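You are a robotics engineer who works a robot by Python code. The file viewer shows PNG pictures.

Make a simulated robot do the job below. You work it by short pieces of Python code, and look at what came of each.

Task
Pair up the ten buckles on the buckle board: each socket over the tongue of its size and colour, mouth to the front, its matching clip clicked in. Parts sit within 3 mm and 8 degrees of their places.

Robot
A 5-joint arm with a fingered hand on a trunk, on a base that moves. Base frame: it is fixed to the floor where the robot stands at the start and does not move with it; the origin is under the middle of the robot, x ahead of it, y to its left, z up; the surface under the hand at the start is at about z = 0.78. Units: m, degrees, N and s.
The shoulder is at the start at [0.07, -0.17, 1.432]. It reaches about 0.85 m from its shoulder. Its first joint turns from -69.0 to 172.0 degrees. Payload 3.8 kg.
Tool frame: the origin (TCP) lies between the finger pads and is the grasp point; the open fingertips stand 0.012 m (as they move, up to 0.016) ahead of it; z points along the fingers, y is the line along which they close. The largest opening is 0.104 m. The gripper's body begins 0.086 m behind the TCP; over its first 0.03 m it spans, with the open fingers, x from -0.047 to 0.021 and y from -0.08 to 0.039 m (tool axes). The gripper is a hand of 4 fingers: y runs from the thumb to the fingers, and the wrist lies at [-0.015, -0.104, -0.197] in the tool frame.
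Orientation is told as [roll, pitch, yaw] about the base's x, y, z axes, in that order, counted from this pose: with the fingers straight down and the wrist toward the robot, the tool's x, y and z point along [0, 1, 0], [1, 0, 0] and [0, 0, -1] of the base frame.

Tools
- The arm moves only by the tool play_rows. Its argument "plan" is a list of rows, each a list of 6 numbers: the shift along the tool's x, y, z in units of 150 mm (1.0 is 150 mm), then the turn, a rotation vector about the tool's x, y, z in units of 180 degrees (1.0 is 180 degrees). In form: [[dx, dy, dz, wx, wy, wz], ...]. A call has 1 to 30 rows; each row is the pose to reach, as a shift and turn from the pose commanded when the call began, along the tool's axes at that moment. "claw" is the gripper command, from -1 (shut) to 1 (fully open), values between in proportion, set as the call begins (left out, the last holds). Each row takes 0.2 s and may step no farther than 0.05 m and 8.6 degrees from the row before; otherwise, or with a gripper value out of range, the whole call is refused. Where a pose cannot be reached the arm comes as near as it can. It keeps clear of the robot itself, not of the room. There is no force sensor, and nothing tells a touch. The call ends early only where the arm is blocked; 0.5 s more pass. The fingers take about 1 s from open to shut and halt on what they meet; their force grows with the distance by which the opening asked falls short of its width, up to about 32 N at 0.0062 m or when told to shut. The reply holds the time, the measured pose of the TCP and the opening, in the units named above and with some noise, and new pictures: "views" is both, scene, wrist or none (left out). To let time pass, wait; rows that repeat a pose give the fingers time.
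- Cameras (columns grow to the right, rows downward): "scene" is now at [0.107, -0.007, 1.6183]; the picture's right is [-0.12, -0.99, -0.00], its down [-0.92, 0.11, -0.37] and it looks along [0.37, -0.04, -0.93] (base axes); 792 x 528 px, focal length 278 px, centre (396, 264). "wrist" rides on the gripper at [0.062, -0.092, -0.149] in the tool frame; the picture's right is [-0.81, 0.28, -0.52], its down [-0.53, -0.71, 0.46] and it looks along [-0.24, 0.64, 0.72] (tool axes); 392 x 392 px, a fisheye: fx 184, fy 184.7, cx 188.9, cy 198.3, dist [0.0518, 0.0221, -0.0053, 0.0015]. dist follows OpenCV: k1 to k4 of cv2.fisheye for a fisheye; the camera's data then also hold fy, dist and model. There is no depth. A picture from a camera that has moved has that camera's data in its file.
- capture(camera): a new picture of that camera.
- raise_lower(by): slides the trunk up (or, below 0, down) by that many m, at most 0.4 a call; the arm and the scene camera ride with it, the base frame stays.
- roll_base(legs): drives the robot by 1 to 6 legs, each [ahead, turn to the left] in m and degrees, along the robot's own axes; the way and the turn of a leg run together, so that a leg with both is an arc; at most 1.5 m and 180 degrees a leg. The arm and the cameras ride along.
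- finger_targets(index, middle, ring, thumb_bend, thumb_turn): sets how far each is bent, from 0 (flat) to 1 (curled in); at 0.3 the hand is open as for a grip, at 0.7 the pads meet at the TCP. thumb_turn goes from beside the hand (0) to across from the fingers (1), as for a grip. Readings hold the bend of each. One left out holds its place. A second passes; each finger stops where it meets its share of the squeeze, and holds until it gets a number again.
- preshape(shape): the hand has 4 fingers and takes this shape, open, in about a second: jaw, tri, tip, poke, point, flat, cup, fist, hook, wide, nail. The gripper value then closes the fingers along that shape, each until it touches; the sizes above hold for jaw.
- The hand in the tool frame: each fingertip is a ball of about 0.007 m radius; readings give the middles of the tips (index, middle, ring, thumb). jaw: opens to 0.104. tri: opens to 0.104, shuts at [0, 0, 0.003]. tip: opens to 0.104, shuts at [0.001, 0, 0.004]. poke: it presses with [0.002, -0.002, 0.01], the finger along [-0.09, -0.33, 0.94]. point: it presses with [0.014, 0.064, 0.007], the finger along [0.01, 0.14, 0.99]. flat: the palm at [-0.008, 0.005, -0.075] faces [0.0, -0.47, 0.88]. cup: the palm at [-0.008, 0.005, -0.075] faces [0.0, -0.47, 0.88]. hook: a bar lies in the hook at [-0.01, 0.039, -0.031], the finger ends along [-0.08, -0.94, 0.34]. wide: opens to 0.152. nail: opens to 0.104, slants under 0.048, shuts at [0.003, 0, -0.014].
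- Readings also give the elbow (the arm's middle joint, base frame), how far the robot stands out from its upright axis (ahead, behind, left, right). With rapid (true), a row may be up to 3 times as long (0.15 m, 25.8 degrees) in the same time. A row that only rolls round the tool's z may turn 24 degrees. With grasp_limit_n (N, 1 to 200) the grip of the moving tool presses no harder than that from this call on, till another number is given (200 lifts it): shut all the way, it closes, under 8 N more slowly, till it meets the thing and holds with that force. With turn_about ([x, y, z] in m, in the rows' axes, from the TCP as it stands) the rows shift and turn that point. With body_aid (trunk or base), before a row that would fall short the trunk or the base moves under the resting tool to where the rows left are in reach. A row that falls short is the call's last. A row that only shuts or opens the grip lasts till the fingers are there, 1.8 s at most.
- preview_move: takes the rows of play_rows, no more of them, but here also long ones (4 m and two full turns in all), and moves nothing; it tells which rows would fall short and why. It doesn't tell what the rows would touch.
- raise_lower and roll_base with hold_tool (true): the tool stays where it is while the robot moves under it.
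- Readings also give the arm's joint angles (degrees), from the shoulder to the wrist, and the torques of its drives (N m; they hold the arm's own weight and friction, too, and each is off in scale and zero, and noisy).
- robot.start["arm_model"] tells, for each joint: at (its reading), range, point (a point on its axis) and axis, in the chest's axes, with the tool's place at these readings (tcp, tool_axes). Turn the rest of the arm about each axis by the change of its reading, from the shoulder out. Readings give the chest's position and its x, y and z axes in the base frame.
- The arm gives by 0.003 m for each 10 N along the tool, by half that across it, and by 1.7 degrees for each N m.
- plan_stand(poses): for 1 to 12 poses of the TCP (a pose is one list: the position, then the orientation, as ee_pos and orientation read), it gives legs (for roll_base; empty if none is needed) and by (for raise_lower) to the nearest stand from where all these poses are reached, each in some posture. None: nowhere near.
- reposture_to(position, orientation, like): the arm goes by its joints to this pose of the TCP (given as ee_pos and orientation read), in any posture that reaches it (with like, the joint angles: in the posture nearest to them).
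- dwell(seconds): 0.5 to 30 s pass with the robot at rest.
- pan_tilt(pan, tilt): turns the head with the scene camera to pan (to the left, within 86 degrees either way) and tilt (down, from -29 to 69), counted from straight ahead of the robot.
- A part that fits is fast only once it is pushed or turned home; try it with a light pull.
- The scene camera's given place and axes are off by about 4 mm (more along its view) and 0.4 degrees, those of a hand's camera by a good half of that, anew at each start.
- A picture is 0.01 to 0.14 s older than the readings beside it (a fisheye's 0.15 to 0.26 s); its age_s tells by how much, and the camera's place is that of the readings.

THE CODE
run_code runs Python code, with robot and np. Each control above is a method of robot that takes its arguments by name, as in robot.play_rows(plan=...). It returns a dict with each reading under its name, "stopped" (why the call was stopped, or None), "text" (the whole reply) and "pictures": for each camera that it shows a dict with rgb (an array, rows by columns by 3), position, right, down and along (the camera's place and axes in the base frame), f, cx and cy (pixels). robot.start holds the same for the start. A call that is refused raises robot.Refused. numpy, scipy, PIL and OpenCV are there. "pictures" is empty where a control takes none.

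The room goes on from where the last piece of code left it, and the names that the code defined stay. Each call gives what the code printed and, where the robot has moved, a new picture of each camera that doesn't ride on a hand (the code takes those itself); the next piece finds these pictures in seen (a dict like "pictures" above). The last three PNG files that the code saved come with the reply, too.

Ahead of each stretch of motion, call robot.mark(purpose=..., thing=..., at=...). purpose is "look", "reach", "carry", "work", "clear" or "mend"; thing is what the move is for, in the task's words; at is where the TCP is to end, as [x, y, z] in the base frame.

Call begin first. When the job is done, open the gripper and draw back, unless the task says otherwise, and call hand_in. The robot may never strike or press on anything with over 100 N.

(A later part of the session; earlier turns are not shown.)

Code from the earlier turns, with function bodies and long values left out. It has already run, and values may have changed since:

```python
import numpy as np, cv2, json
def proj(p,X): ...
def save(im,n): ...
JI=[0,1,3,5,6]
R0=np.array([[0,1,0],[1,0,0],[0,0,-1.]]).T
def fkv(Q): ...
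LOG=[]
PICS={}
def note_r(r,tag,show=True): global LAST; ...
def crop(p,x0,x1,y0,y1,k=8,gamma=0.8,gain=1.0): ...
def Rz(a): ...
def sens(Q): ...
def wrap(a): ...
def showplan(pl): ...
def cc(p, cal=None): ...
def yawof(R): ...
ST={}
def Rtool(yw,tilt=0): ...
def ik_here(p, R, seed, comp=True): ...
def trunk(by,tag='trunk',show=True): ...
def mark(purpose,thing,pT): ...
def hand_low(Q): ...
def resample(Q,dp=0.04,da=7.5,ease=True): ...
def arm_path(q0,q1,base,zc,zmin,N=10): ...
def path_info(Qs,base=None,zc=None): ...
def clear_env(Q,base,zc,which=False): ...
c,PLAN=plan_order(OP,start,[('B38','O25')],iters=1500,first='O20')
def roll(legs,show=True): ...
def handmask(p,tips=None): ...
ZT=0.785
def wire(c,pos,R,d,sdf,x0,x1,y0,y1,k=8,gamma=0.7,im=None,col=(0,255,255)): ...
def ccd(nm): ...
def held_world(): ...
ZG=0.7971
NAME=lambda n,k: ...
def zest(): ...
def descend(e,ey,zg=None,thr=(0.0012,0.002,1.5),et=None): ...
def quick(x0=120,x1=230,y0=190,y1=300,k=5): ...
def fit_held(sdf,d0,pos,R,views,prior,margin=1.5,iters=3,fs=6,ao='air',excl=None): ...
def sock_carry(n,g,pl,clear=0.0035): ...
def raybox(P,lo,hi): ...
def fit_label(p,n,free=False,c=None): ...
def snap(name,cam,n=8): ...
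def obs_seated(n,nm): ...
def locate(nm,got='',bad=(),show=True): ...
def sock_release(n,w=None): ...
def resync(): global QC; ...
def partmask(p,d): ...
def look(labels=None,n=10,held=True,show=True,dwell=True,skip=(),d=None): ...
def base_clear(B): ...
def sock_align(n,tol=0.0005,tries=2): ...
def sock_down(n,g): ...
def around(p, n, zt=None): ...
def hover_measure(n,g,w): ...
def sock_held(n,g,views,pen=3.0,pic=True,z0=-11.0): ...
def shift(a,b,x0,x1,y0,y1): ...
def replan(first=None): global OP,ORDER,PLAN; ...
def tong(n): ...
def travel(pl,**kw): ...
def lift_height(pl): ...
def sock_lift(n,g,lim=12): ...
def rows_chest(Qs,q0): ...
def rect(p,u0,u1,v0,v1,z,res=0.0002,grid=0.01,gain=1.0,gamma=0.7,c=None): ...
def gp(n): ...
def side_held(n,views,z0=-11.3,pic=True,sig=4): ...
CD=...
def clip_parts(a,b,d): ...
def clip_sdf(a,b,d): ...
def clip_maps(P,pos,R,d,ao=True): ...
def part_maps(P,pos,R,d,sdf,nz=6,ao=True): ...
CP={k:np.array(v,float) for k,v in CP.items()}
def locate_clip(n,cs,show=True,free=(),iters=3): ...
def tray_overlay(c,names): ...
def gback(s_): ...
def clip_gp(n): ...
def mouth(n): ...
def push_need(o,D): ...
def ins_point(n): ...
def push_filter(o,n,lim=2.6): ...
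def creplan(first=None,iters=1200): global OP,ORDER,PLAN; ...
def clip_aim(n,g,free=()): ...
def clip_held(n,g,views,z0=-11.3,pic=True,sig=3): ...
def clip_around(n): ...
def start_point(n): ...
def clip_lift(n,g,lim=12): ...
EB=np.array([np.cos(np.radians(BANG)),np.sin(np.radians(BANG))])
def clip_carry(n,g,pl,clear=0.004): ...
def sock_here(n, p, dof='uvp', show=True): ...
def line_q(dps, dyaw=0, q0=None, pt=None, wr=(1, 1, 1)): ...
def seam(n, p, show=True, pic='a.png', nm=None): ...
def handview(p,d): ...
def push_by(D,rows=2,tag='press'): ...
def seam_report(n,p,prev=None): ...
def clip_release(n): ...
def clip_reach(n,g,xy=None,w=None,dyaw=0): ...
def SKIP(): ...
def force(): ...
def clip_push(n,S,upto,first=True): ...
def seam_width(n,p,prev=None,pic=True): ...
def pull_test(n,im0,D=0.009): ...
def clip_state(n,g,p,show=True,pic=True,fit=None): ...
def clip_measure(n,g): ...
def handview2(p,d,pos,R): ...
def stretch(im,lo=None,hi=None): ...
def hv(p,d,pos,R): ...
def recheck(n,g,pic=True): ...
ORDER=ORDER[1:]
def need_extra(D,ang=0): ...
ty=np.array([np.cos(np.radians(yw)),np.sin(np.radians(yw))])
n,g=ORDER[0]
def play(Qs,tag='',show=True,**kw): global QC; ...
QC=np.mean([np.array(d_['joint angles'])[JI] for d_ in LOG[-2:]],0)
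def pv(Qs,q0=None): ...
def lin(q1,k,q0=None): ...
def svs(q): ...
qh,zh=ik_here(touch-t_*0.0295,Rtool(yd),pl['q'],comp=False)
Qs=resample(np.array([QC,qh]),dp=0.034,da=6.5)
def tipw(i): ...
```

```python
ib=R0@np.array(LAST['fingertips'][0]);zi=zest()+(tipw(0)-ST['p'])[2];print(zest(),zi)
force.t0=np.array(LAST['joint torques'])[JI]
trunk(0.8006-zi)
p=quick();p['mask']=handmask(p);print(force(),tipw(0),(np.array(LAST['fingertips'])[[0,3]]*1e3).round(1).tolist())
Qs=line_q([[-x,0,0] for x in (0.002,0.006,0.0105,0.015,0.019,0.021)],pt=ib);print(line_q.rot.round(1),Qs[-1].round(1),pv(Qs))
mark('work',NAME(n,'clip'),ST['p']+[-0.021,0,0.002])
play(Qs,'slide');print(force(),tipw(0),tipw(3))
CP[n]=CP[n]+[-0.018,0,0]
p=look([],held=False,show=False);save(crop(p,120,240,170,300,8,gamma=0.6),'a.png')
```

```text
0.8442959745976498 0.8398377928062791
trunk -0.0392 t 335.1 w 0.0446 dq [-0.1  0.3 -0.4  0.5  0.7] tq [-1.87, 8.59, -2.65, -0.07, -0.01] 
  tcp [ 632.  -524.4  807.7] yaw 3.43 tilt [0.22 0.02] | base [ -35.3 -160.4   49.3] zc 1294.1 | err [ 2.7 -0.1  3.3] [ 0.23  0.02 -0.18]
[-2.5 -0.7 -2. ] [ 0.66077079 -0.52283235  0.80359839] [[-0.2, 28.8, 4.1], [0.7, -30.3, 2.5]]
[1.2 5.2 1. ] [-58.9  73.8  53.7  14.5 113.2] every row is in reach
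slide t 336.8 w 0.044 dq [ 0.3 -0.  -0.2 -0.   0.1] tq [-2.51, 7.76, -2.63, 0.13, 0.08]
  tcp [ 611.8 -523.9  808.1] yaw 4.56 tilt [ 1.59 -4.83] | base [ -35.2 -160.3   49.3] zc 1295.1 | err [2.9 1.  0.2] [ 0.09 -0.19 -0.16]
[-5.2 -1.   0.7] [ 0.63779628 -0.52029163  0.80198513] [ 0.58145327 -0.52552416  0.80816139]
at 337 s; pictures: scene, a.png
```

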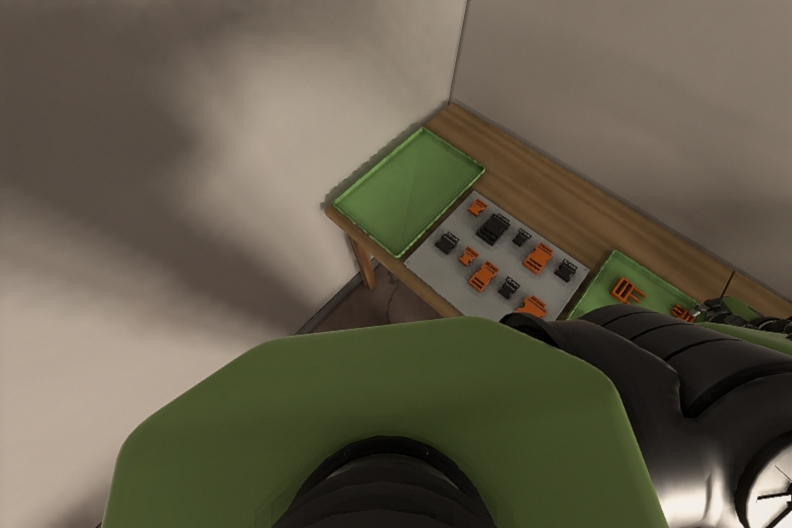

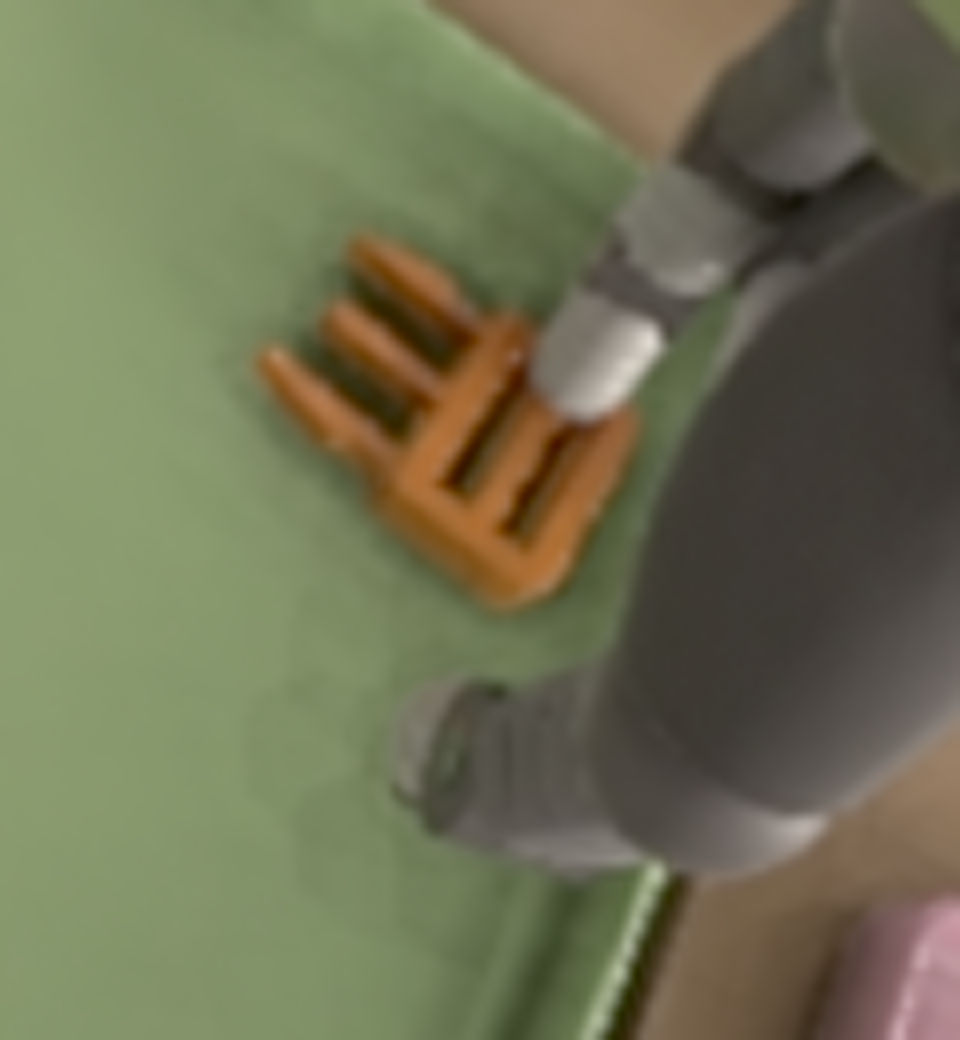

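```python
c=cc(p);locate_clip(n,[c]);locate_clip(n,[c]);u,v,ph=CP[n]
uv=proj(c,np.array([u,v,ZT])).round().astype(int);bx=(uv[0]-40,uv[0]+40,uv[1]-40,uv[1]+40);save(wire(c,np.array([u,v,ZT]),Rz(ph),CD[25],clip_sdf,*bx,9,gamma=0.6),'a.png')
print('gp',clip_gp(n),'tcp',ST['p'],'index',tipw(0))
qg,zg=ik_here(clip_gp(n),Rtool(ph+g),QC,comp=False);print(qg.round(1),zg)
def tips_path(Qs):
    P,R,_,_=fkv(Qs);T=np.array(LAST['fingertips'])[[0,3]];return np.array([[ST['cp']+ST['cR']@(p_+r_@t) for t in T] for p_,r_ in zip(P,R)])
print((tips_path(np.vstack([QC,lin(qg,5)]))*1e3).round(1).reshape(-1,6))
```

```text
O25 shoulder [ 627.4 -509.7   86. ] rms 9.4 {}
O25 shoulder [ 627.4 -509.7   86. ] rms 9.4 {}
gp [ 0.62652345 -0.52181702] tcp [ 0.61156033 -0.52422264  0.80878175] index [ 0.6374233  -0.52193718  0.80248385]
[-55.8  72.5  57.3   2.3 116.8] 0.8007184360695203
[[ 634.6 -522.6  800.3  578.4 -526.7  806.9]
 [ 638.6 -522.8  799.2  582.2 -525.2  804.8]
 [ 642.4 -523.   798.3  585.8 -523.7  802.9]
 [ 646.  -523.2  797.5  589.4 -522.1  801.2]
 [ 649.5 -523.4  797.   592.9 -520.6  799.6]
 [ 652.9 -523.5  796.6  596.3 -519.   798.2]]
at 337 s; pictures: a.png
```

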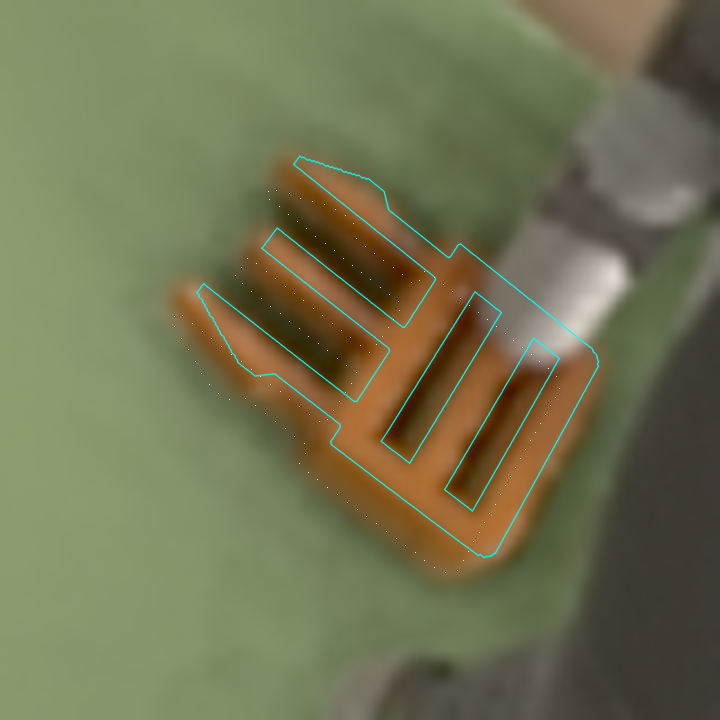

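```python
qg,zg=ik_here(clip_gp(n)-[0.001,0],Rtool(ph+g),QC,comp=False)
dyw=wrap(ph+g-yawof(ST['R']))
Qa=line_q([[0.001,0,0.0045],[0.007,-0.0003,0.006],[0.0135,-0.0006,0.005],[0.017,-0.0009,0.001]],dyaw=[0,0.3*dyw,0.65*dyw,0.9*dyw],pt=ib)
Qs=np.vstack([Qa,qg]);print(Qs.round(1),(tips_path(Qs)*1e3).round(1).reshape(-1,6),pv(Qs));assert pv(Qs).startswith('every')
mark('reach',NAME(n,'clip'),[*clip_gp(n),ZG]);play(Qs,'hop')
e,et,ey=clip_aim(n,g)
```

```text
[[-60.   74.9  53.3  16.  114.6]
 [-60.4  75.6  54.3  13.2 117.5]
 [-59.4  75.2  55.5   9.3 119.3]
 [-57.   73.5  55.9   6.5 118.5]
 [-55.6  72.3  57.4   2.2 116.6]] [[ 635.6 -522.7  804.8  579.5 -527.   812.3]
 [ 641.6 -522.8  806.3  585.3 -524.4  813.1]
 [ 648.1 -523.   805.2  591.7 -521.4  810.3]
 [ 651.7 -523.2  801.1  595.1 -519.6  804.3]
 [ 651.9 -523.5  795.6  595.3 -519.   797.2]] every row is in reach
hop t 339.0 w 0.0463 dq [-0.5  0.5  0.   0.3  0.9] tq [-1.93, 10.42, -2.68, -0.32, 0.11]
  tcp [ 626.9 -521.4  801.5] yaw -4.15 tilt [ 0.21 -0.28] | base [ -34.7 -160.7   49.3] zc 1294.2 | err [1.  0.5 1.9] [ 0.21  0.23 -0.18]
O25 shoulder [ 630.9 -510.7   86.1] rms 7.9 {}
  to go: table [ 3.1 -1.4] tool [-1.1  3.1] yaw 0.2
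at 339 s; pictures: scene, a.png
```

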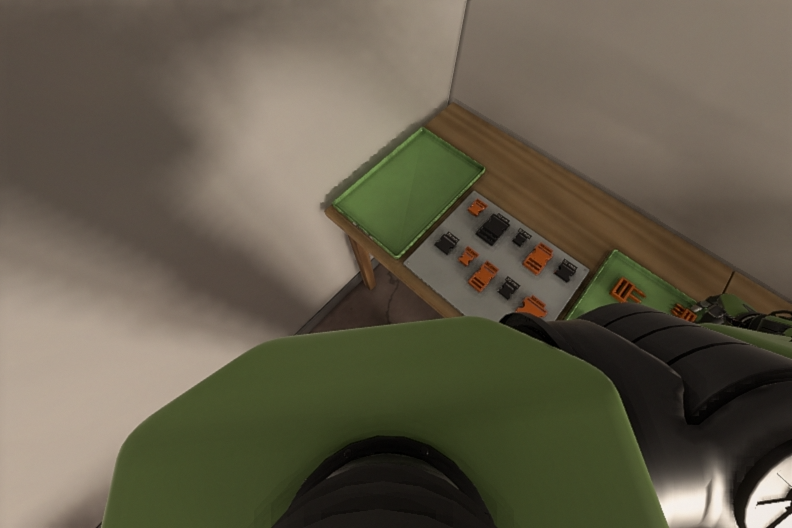

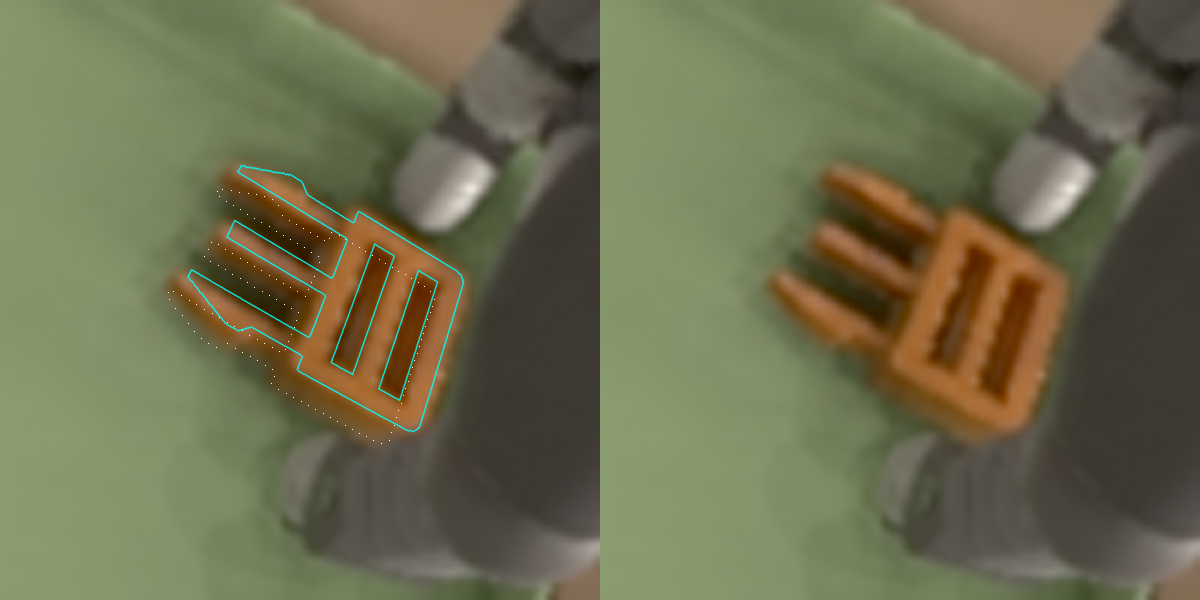

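```python
trunk(-0.004)
pl,w=clip_lift(n,g);clip_held(n,g,[w],z0=-11.8)
```

```text
trunk -0.0040 t 340.2 w 0.0463 dq [ 0.1  0.  -0.1  0.1  0.1] tq [-1.03, 9.51, -2.55, -0.43, 0.03] 
  tcp [ 626.9 -520.7  797. ] yaw -3.99 tilt [0.25 0.02] | base [ -34.5 -160.8   49.3] zc 1292.0 | err [ 0.9  1.3 -0.3] [ 0.23 -0.08 -0.02]
legs [[0.03, 20.0]] base first; base [-0.019 -0.135 69.306] q [  17.   20.   52. -102.  147.] zc 1.416 lift 0.159 rows 18 low 0.825 wall 0.058 dz [ 1.48  0.65 -0.93  0.63  0.45]
w 0.0288
held [  0.5  11.3 -11.8] roll,pitch,yaw [-1.4  1.8 -0.4] rms 8.5 prior [-0.1  0.6 -0.7  0.6 -0.1] tips [[21.1, 1.2, -3.9], [-20.5, 1.8, -3.1]]
at 345 s; pictures: scene, a.png
```

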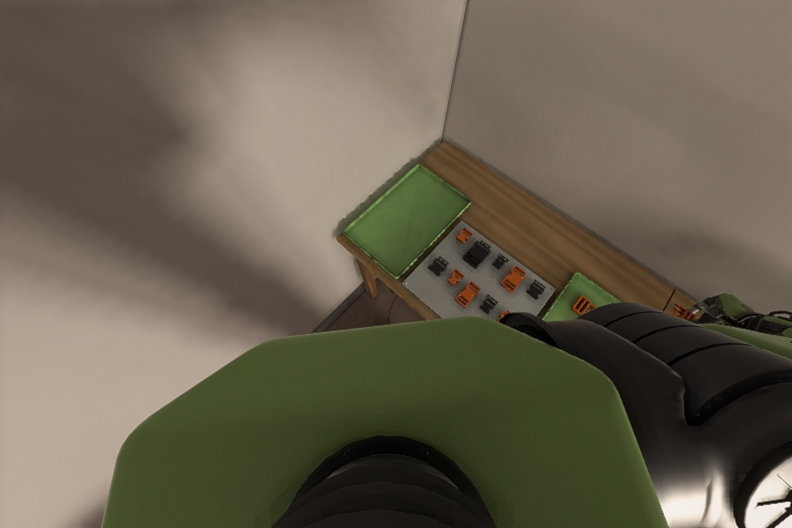

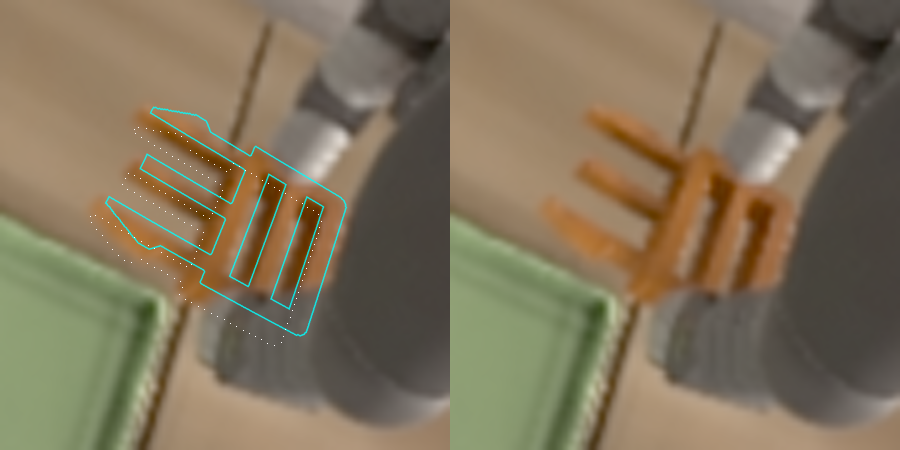

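```python
def travel(pl,**kw):
    if pl['legs'] and pl['order']=='base':
        dz=sens(pl['q'][None])[1][0];pl['zt']=min(1.483,max(pl['zt'],pl['zsafe']-hand_low(pl['q'])[0]+max(0,np.linalg.norm(dz[:2])*0.015-0.009)*(pl.get('lifted') is None)))
    if pl['zt']-ST['cp'][2]>0.003 and not pl.get('lifted'): trunk(pl['zt']-ST['cp'][2],show=False)
    def arm(q):
        need=pl['zsafe']-ST['cp'][2]-hand_low(q)[0]
        if need>0.012: trunk(need-0.004,show=False)
        for attempt in range(4):
            resync();Qs=arm_path(QC,q,ST['base'],ST['cp'][2],pl['zsafe']);lo=ST['cp'][2]+hand_low(Qs).min()
            assert lo>pl['zsafe']-0.015 and clear_env(Qs,np.tile(ST['base'],(len(Qs),1)),ST['cp'][2]).min()>0.006,path_info(Qs)
            txt=robot.preview_move(plan=rows_chest(Qs[:30],QC))['text'];assert attempt or txt.startswith('every row'),txt
            try: play(Qs,'arm',**kw);return
            except Exception as e:
                print(e,QC.round())
                if e.args[0][0]!='SHORT' or e.args[0][2]: raise
        raise Exception('arm stuck')
    if pl['order']=='arm': arm(pl['q'])
    if pl['legs']: roll(pl['legs'],False);print('  landed off',((ST['base']-pl['base'])*[1e3,1e3,1]).round(1))
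    if pl['order']=='base':
        arm(ik_here([pl['u'],pl['v']],Rtool(pl['yw'],pl['tilt']),pl['q'],comp=False)[0])
def clip_push(n,S,upto,first=True):
    d=CD[int(n[1:])];free=max(0.002,S['gap']-d['Lp']/1e3-0.0008);dz=S['dz']
    if first:
        force.t0=np.array(LAST['joint torques'])[JI];mark('work',NAME(n,'clip'),[*(ST['p'][:2]+S['gap']*EB),ST['p'][2]+S['dz']])
        xs=[free*0.45,free,free+0.002];fr=[0.65,1,1]
        def worst(z):
            out=0
            for x in (free,free+0.5*(S['gap']-free),S['gap']): line_q([np.r_[EB*x,z]]);out=max(out,np.linalg.norm(line_q.rot))
            return out
        if worst(dz)>0.7:
            zs=np.arange(-0.004,0.0041,0.0005)+dz;ws=[worst(z)+0.3*(abs(z-dz)>1e-6)+100*(z>0.002) for z in zs];z=zs[np.argmin(ws)];print('  arm dz %.1f worst rot %.2f'%(z*1e3,worst(z)))
            if abs(z-dz)>1e-6: trunk(dz-z,show=False);dz=z
    else: xs=[0.003];fr=[0]
    k=max(1,int(np.ceil((upto-0.003-xs[-1])/0.005)));xs+=list(np.linspace(xs[-1],upto-0.003,k+1)[1:])+[upto];fr+=[fr[-1]]*(k+1)
    dy=S['dyaw'] if abs(S['dyaw'])>0.6 else 0;side=S['side0'] if dy else S['side']
    dps=[np.r_[EB*x+S['nrm']*side*f,dz*f] for x,f in zip(xs,fr)]
    Qs=line_q(dps,dyaw=[dy*f for f in fr]);txt=robot.preview_move(plan=rows_chest(Qs,QC))['text'];print('  rot',line_q.rot.round(2),'q',Qs[-1].round(1));assert txt.startswith('every row'),txt
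    play(Qs,'push',show=False);print('  force',force(),'w',LAST['gripper_width'])
clip_carry(n,g,pl,clear=0.0015)
p,S=clip_measure(n,g);save(crop(p,40,240,110,310,5,gamma=0.5),'b.png')
```

```text
landed off [ 1.   1.3 -0.6]
aim [467.4  50.7] tcp [463.8  53.5 807.3] q [  13.3   19.3   63.4 -109.9  147.7] w 0.029
W100 ['O25', 'B50', 'B20', 'O38', 'B32', 'O50'] [(('W100', 'O38'), [-1.6, -2.5]), (('W100', 'O50'), [-1.9, -2.3])] tcp [464.6  52.6 806.3] yaw -89.03 -read [-0.8 -0.3  0.7] -cmd [-2.5  2.4  1.6]
held [  1.5  12.4 -11.5] roll,pitch,yaw [-1.3  1.1 -1.7] rms 6.5 prior [ 0.7  0.9 -0.7  0.4 -0.4] tips [[21.8, 1.5, -3.6], [-21.2, 1.8, -3.0]]
  socket: slot off tongue [-0.1 -0.6] mouth [506.1  50.1 792.9] dir 0.1 rms 4.5
  shoulder gap 29.1 (prongs 22.4) side tip -1.0 shoulder -1.3 dz -1.8 dyaw 0.9
at 353 s; pictures: scene, a.png, b.png
```

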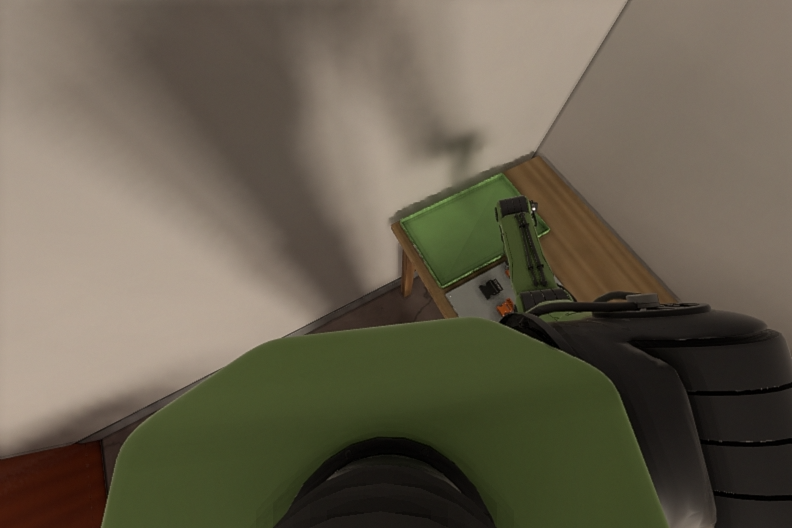

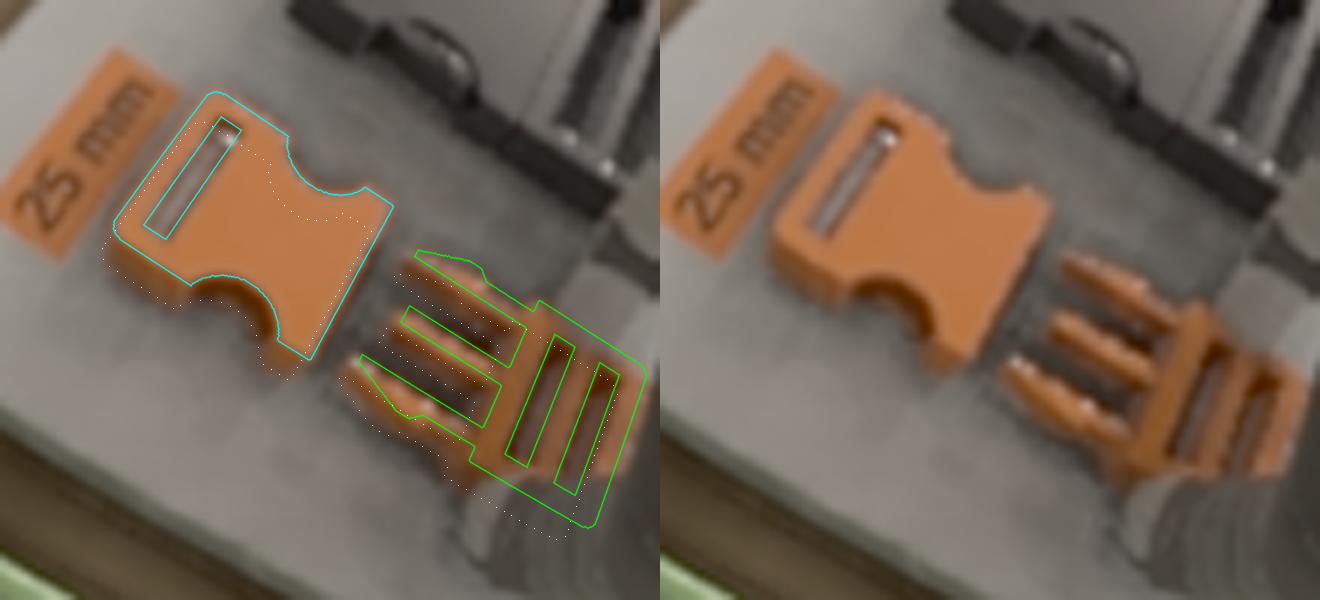

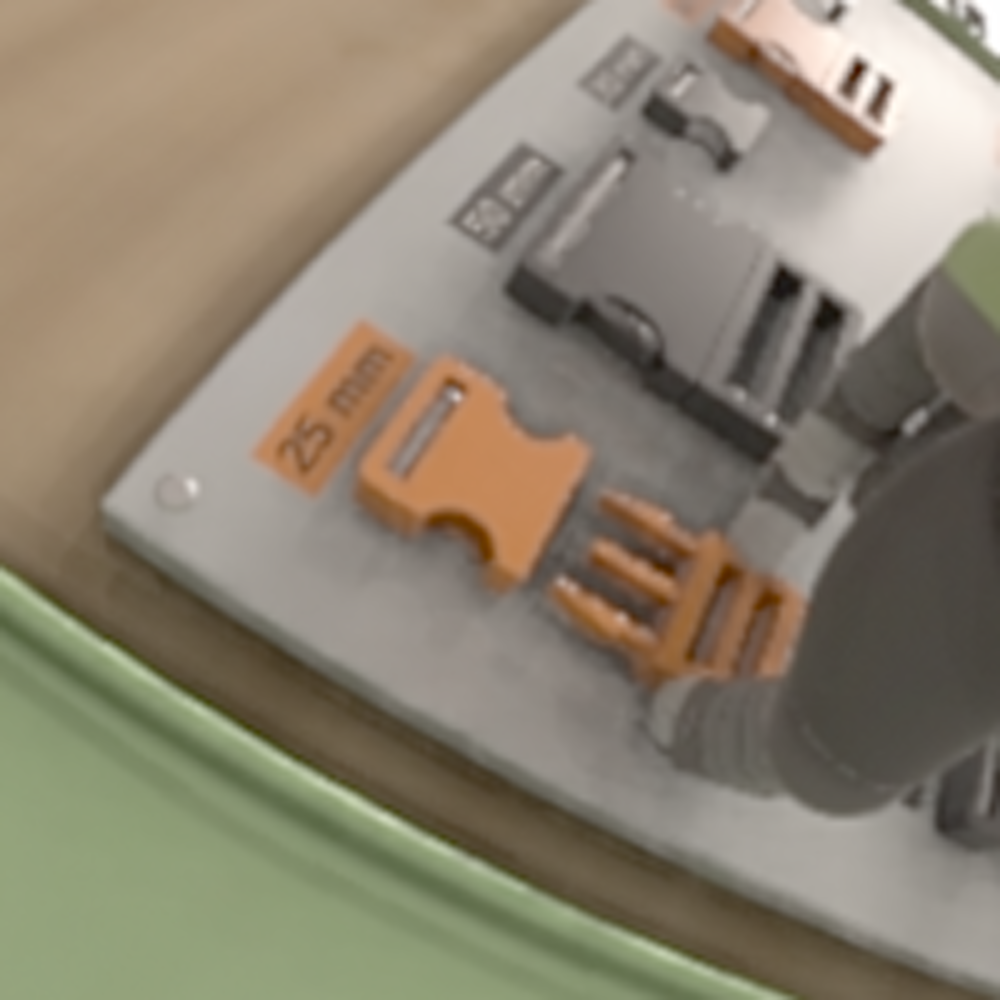

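```python
S['dz']+=0.0003
clip_push(n,S,S['gap']+0.0048)
p=look(d=CD[25]);wd,im0=seam_width(n,p)
```

```text
rot [-0.07 -0.04  0.03] q [  17.3   21.6   55.5 -105.5  144.4]
  force [ 7.5 -0.4 -4. ] w 0.0294
W101 ['B50', 'B20', 'B32', 'B38'] [] tcp [496.3  50.6 805. ] yaw -88.19 -read [ 0.7 -0.   0.2] -cmd [-3.7  1.8  1.3]
  seam at -0.3 darkness 0.35 mm force [ 7.4 -0.5 -3.4]
at 356 s; pictures: scene, a.png
```

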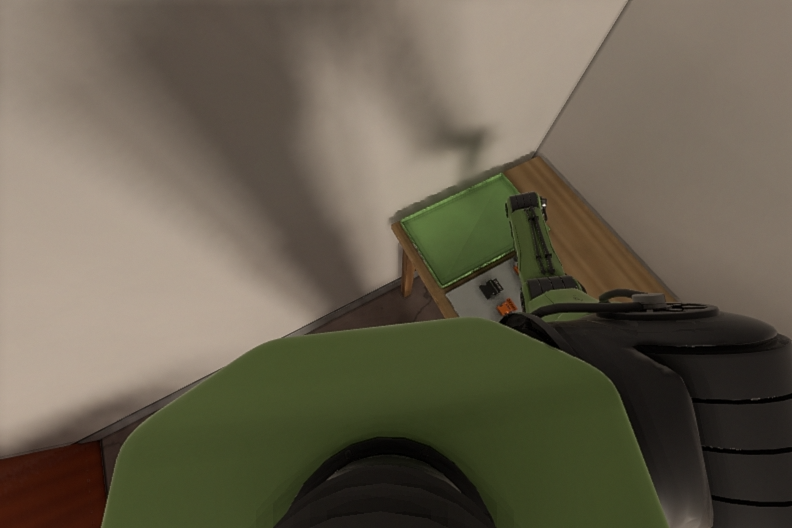

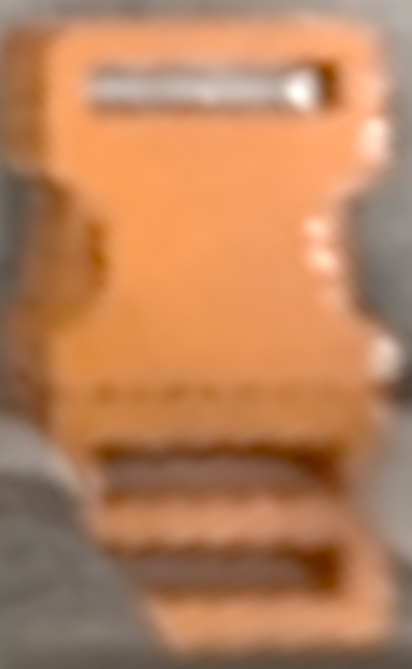

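```python
wd,im1=pull_test(n,im0,D=0.010)
```

```text
W102 ['O25', 'B50', 'B20', 'B32', 'B38'] [(('W102', 'B32'), [0.4, 0.4])] tcp [491.4  50.7 805.1] yaw -87.96 -read [-0.7  0.6 -0.3] -cmd [-0.1  2.   2.4]
  seam at 1.0 darkness 0.38 mm force [-3.8 -1.  -1.7]
at 357 s; pictures: scene, a.png
```

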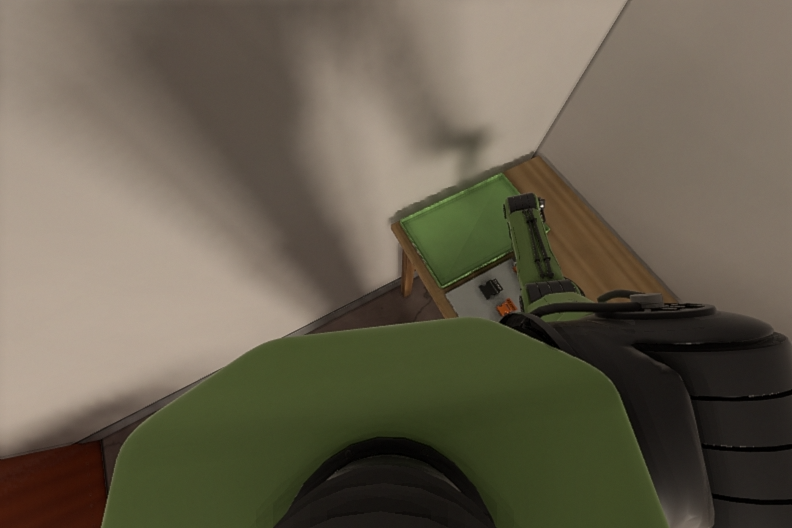

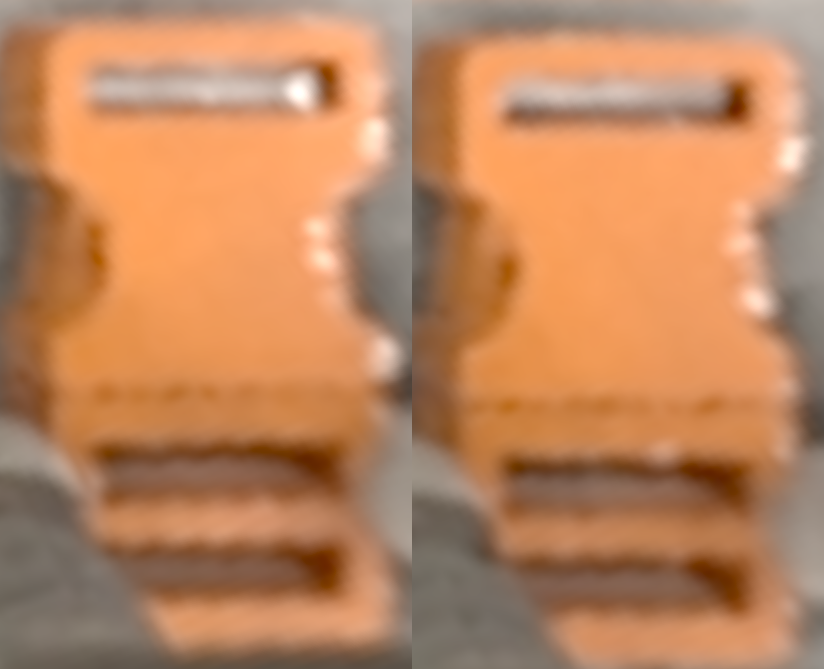

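```python
clip_release(n)
creplan();showplan(PLAN)
c=cc(PICS['W87']);c['mask']=handmask(PICS['W87']);print(c['position'])
k_=[k for k in PICS if k.startswith('W') and k[1:].isdigit() and int(k[1:])>=70]
for k in k_:
    c=cc(PICS[k]);uv=proj(c,np.array([0.35,-0.527,0.79]));print(k,(c['position']*1e3).round(),uv.round(),end=' | ')
```

```text
open 0.041
72.8 [('O50', 90), ('B25', 90), ('B32', 270), ('B38', 90), ('B20', 270), ('O20', 270)]
O50 g 90 pick [-0.04 -0.18 53.  ] [-58.  75.  87. -28. 121.] zc 1.31 | place [-0.16 -0.39 73.  ] [-56.  78. 105.  -5.  64.] zc 1.29
B25 g 90 pick [-0.2  -0.46 58.  ] [-59.  76.  83.  22.  55.] zc 1.31 | place [-0.12 -0.28 73.  ] [-58.  72. 105.  -4.  58.] zc 1.31
B32 g 270 pick [-0.08 -0.21 43.  ] [-51.  65.  67.  17.  73.] zc 1.34 | place [-0.08 -0.21 53.  ] [  6.  26.  64. -98. 133.] zc 1.41
B38 g 90 pick [-0.08 -0.21 48.  ] [-23.  28.  95. -96. 133.] zc 1.40 | place [-0.04 -0.11 88.  ] [-55.  41. 100.  -8.  40.] zc 1.40
B20 g 270 pick [ 0.   -0.04 33.  ] [-42.  48.  77.  -7.  66.] zc 1.41 | place [-0.04 -0.07 53.  ] [   2.   25.   71. -101.  135.] zc 1.41
O20 g 270 pick [-0.04 -0.07 43.  ] [-45.  59.  66.  -4.  91.] zc 1.36 | place [-0.16 -0.25 73.  ] [ 24.  20.  36. -94. 149.] zc 1.43
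[ 0.39853915 -0.34282305  0.99665907]
W70 [ 326. -176.  965.] [-10. 617.] | W71 [ 326. -175.  953.] [-13. 634.] | W72 [ 325. -176.  953.] [-11. 633.] | W73 [ 345. -408.  989.] [173. 362.] | W74 [ 345. -408. 1137.] [135. 338.] | W75 [512. -74. 958.] [255. 140.] | W76 [526. -73. 952.] [260. 142.] | W77 [548. -74. 952.] [266. 147.] | W78 [550. -75. 952.] [266. 148.] | W79 [544. -74. 952.] [265. 147.] | W80 [544. -74. 953.] [265. 147.] | W81 [ 576. -376.  987.] [268. 353.] | W82 [ 577. -375. 1005.] [260. 352.] | W83 [373.   5. 953.] [221.  97.] | W84 [386.   3. 953.] [224. 100.] | W85 [406.   3. 952.] [231. 103.] | W86 [401.   2. 954.] [229. 102.] | W87 [ 399. -343.  997.] [205. 225.] | W88 [ 398. -342.  988.] [208. 222.] | W89 [ 372. -113.  955.] [-80. 658.] | W90 [ 372. -113.  955.] [-80. 658.] | W91 [ 383. -116.  950.] [-98. 686.] | W92 [ 417. -112.  952.] [-142.  653.] | W93 [ 413. -112.  952.] [-135.  650.] | W94 [ 410. -114. 1023.] [-90. 573.] | W95 [ 449. -286. 1002.] [ 75. 496.] | W96 [ 537. -469.  993.] [ 56. 484.] | W97 [ 530. -473.  965.] [ 59. 477.] | W98 [ 542. -454.  950.] [107. 524.] | W99 [ 542. -454. 1121.] [ 87. 423.] | W100 [526. 144. 953.] [259. 114.] | W101 [555. 143. 952.] [266. 122.] | W102 [551. 142. 953.] [267. 121.] |
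at 359 s; pictures: scene
```

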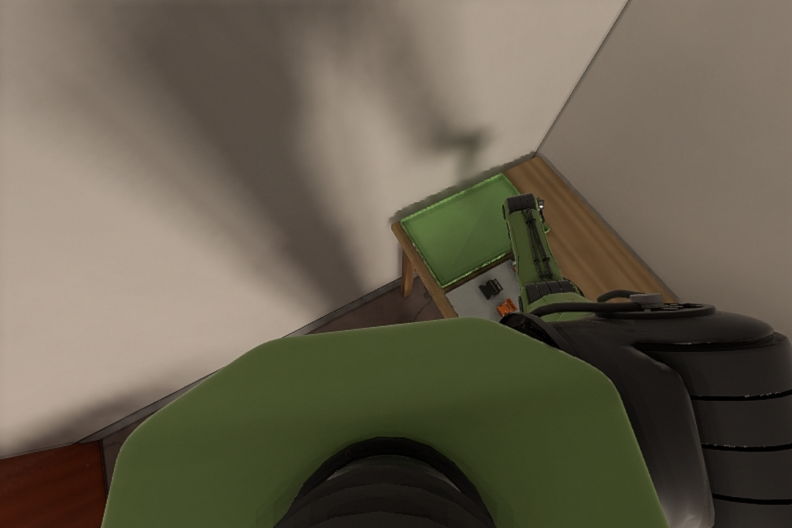

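```python
n,g=ORDER[0]
pl=clip_reach(n,g);e,et,ey=clip_aim(n,g);pO50=PICS[ST['nm']]
```

```text
legs [[0.0, -17.5]] base first; base [-0.019 -0.134 51.177] q [-50.  63.  80. -22. 106.] zc 1.347 lift 0.036 rows 16 low 0.825 wall 0.182 dz [ 1.52 -0.83  0.5   0.71 -0.16]
  landed off [ 0.1 -0.5  0.5]
  tcp [ 587.  -370.3  872.5] base [-0.019 -0.135 51.672]
O50 shoulder [ 586.8 -389.2  -91.8] rms 7.8 {}
  to go: table [ 0.3 -1.3] tool [-1.3  0.3] yaw 0.6
at 366 s; pictures: scene, a.png
```

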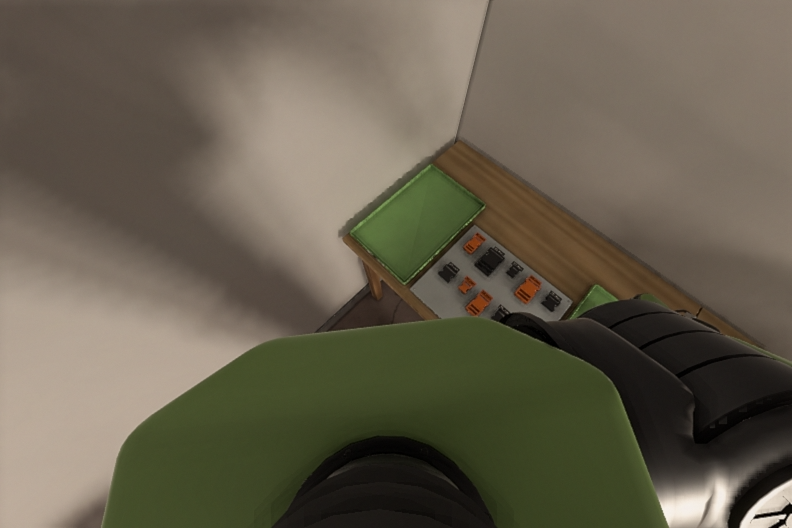

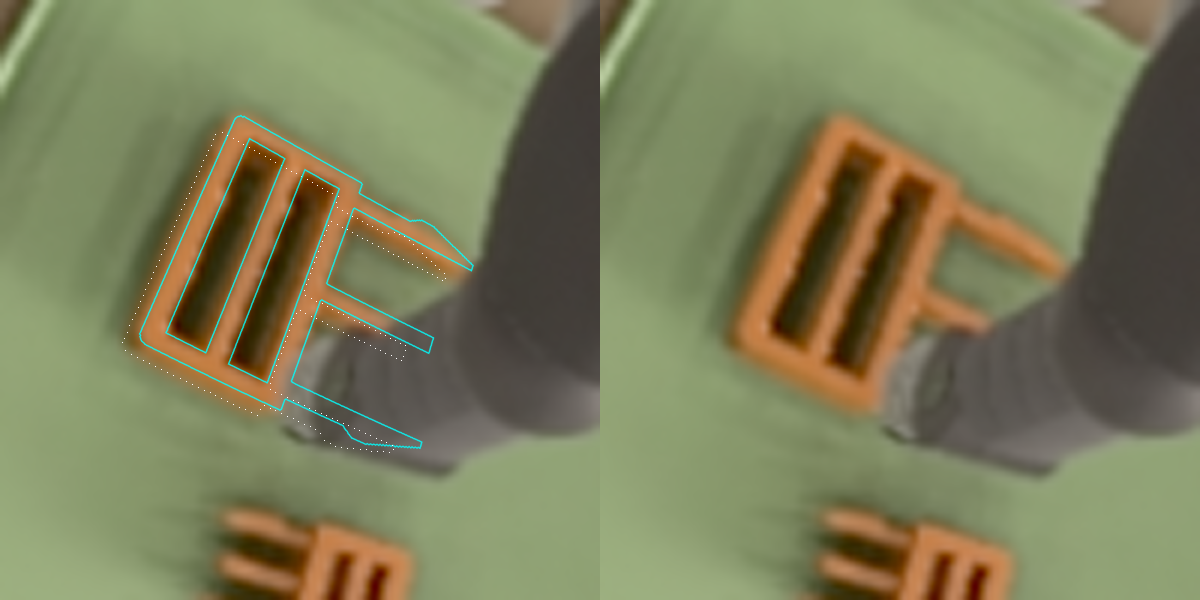

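```python
locate_clip('O20',[cc(pO50)])
descend(e,ey,et=et,thr=(0.0015,0.002,1.5));assert clip_around(n)<0.004
pl,w=clip_lift(n,g);clip_held(n,g,[w],z0=-11.8)
```

```text
O20 shoulder [ 524.7 -407.1   91.3] rms 11.1 {}
trunk -0.0756 t 367.2 w 0.0684 dq [ 0.  -0.  -0.3  0.4 -0. ] tq [-1.03, 9.33, -0.54, -0.14, 0.0] 
  tcp [ 586.3 -370.3  797.6] yaw -2.28 tilt [ 0.11 -0.04] | base [ -19.2 -134.5   51.7] zc 1353.6 | err [-0.1 -0.4 -0.3] [0.13 0.05 0.05]
  zest 0.7976
  between fingers [-1.7 -0.4] rms 7.1
legs [[-0.24, 27.5]] base first; base [-0.118 -0.351 79.173] q [-58.  59. 101.  -3.  50.] zc 1.353 lift 0.042 rows 10 low 0.826 wall 0.263 dz [0.6  0.14 0.08 0.2  0.09]
w 0.0509
held [ -1.2 -18.8 -12.5] roll,pitch,yaw [1.3 1.4 0.9] rms 9.2 prior [ 0.2 -0.4  0.6  0.5  0.2] tips [[32.1, -0.8, -4.0], [-35.2, -0.5, -2.6]]
at 371 s; pictures: scene, a.png
```

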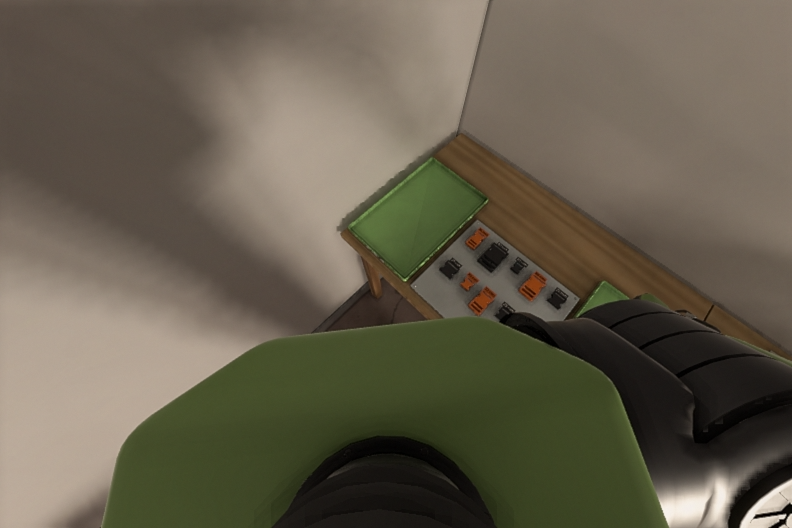

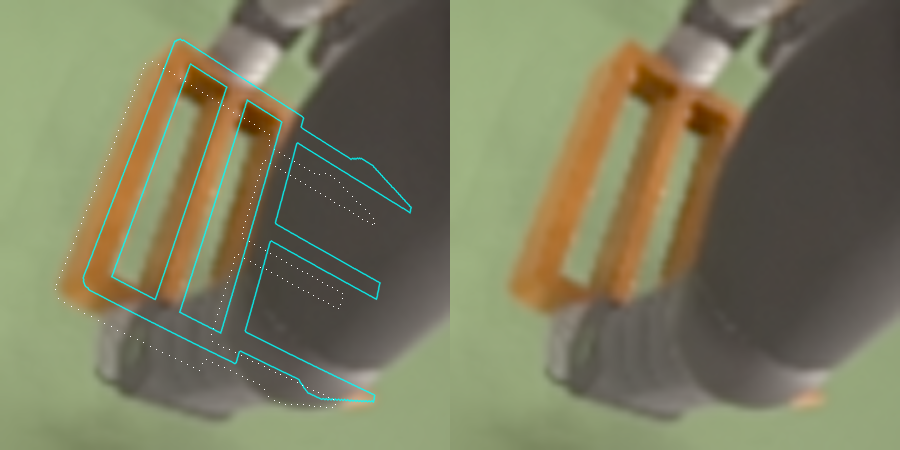

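```python
clip_carry(n,g,pl,clear=0.001)
p,S=clip_measure(n,g);save(crop(p,100,300,150,350,5,gamma=0.6),'b.png')
```

```text
landed off [-0.3  0.8 -0.1]
aim [ 293.3 -228.4] tcp [ 293.4 -227.8  806.5] q [-57.6  56.2 105.   -7.4  47.6] w 0.0511
W105 [] [] tcp [ 293.  -228.8  805.6] yaw 89.56 -read [ 0. -0. -0.] -cmd [-0.   0.2 -1. ]
held [ -1.7 -18.9 -13.5] roll,pitch,yaw [-0.3  3.4  0.9] rms 10.6 prior [ 0.5 -1.  -0.1  1.1  0.2] tips [[32.1, -0.8, -4.0], [-35.0, 0.0, -2.4]]
  shoulder gap 39.4 (prongs 34.2) side tip 0.7 shoulder 0.8 dz 0.9 dyaw -0.1
at 377 s; pictures: scene, a.png, b.png
```

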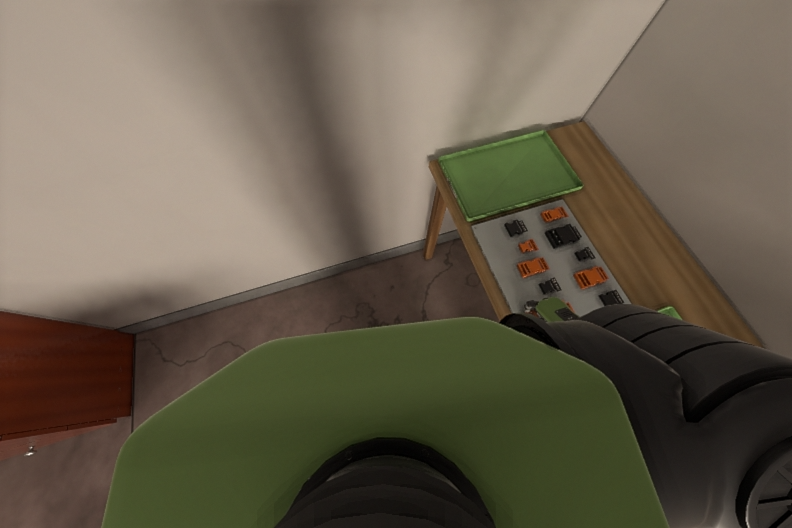

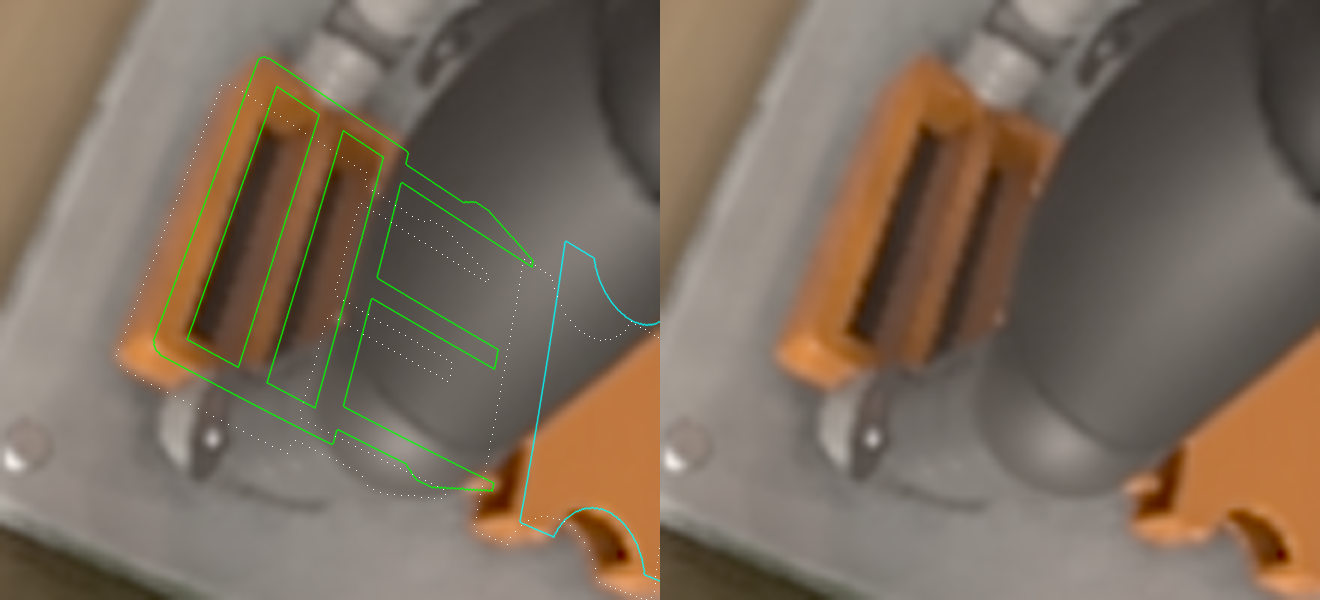

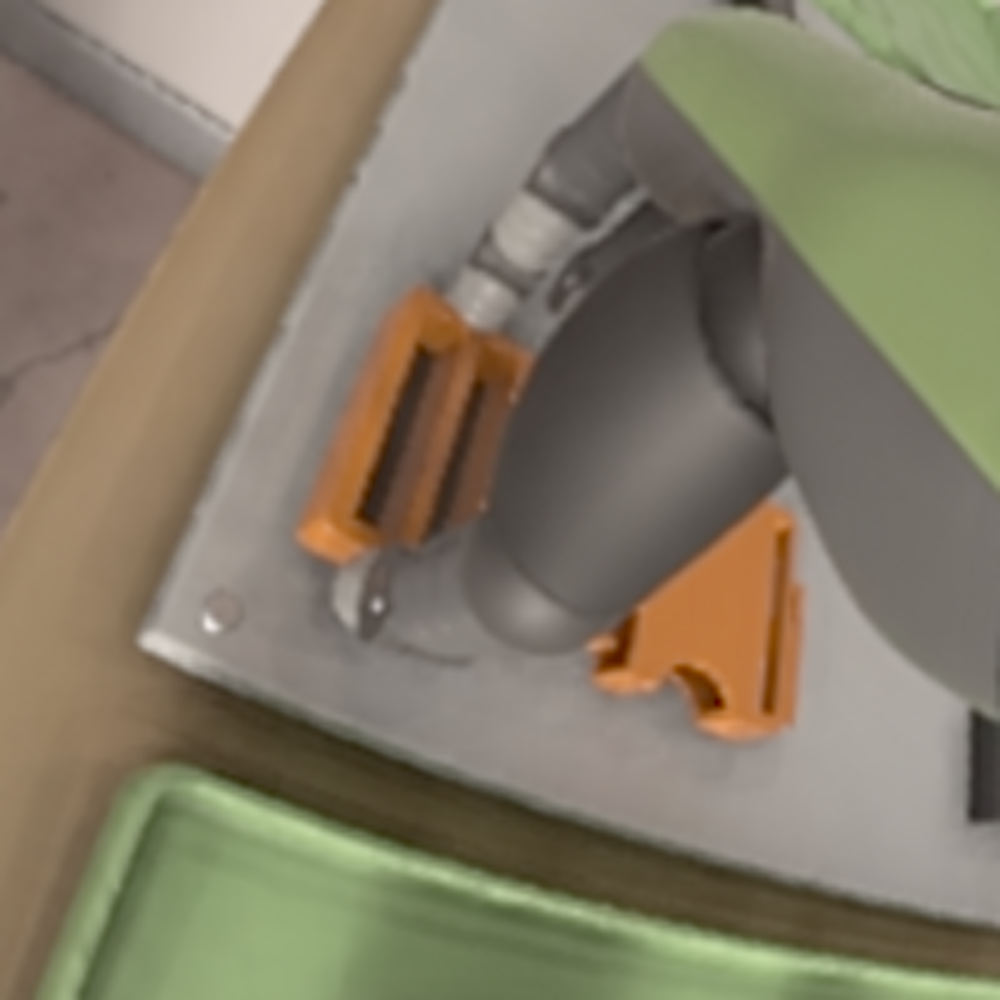

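```python
clip_held(n,g,[p,w],z0=-12.0,pic=False,sig=0.7)
S=clip_state(n,g,p,fit=True);print(zest(),ST['p'],LAST['joint torques'],LOG[-3]['joint torques'])
c=ccd(ST['nm']);cpos,cR=held_world();d=CD[50]
im=crop(p,215,245,265,295,30,gamma=0.6).clip(0,255).astype(np.uint8).copy()
def mk(X,col):
    uv=proj(c,np.array(X));pts=((uv-[215,265]+0.5)*30).astype(np.int32);cv2.polylines(im,[pts],True,col,1,cv2.LINE_AA)
inn=d['W']/2-d['po']-d['pw']
mk([cpos+cR@np.array([d['Lp'],-b,z])/1e3 for b,z in((inn,2.2),(inn+1.5,2.2),(inn+1.5,d['h']-2.2),(inn,d['h']-2.2))],(0,255,0))
pos,R,m,ang,_=sock_here(n,p,show=False)
mk([m+R@np.array([0,b,z])/1e3 for b,z in((29.1,0),(29.1,12.4),(10,12.4),(10,0))],(0,255,255));mk([m+R@np.array([0,b,z])/1e3 for b,z in((27,2),(27,10.4),(10,10.4),(10,2))],(255,255,255))
save(im,'b.png')
```

```text
held [ -1.  -19.3 -13. ] roll,pitch,yaw [0.9 1.1 0.9] rms 10.1 prior [ 0.1 -1.1  0.5  1.6  0.2] tips [[32.1, -0.8, -4.0], [-35.0, 0.0, -2.4]]
  socket: slot off tongue [-0.6 -0.2] mouth [ 350.6 -229.5  792.9] dir 0.1 rms 7.4
  shoulder gap 38.4 (prongs 34.2) side tip 0.1 shoulder 0.4 dz 0.4 dyaw -0.4
0.806371676766631 [ 0.2929659  -0.22881701  0.805626  ] [-2.5, 6.02, 0.36, 2.28, -0.05, 0.34, 0.08] [-2.61, 6.15, 0.23, 1.62, -0.01, 0.48, 0.15]
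at 377 s; pictures: a.png, b.png
```

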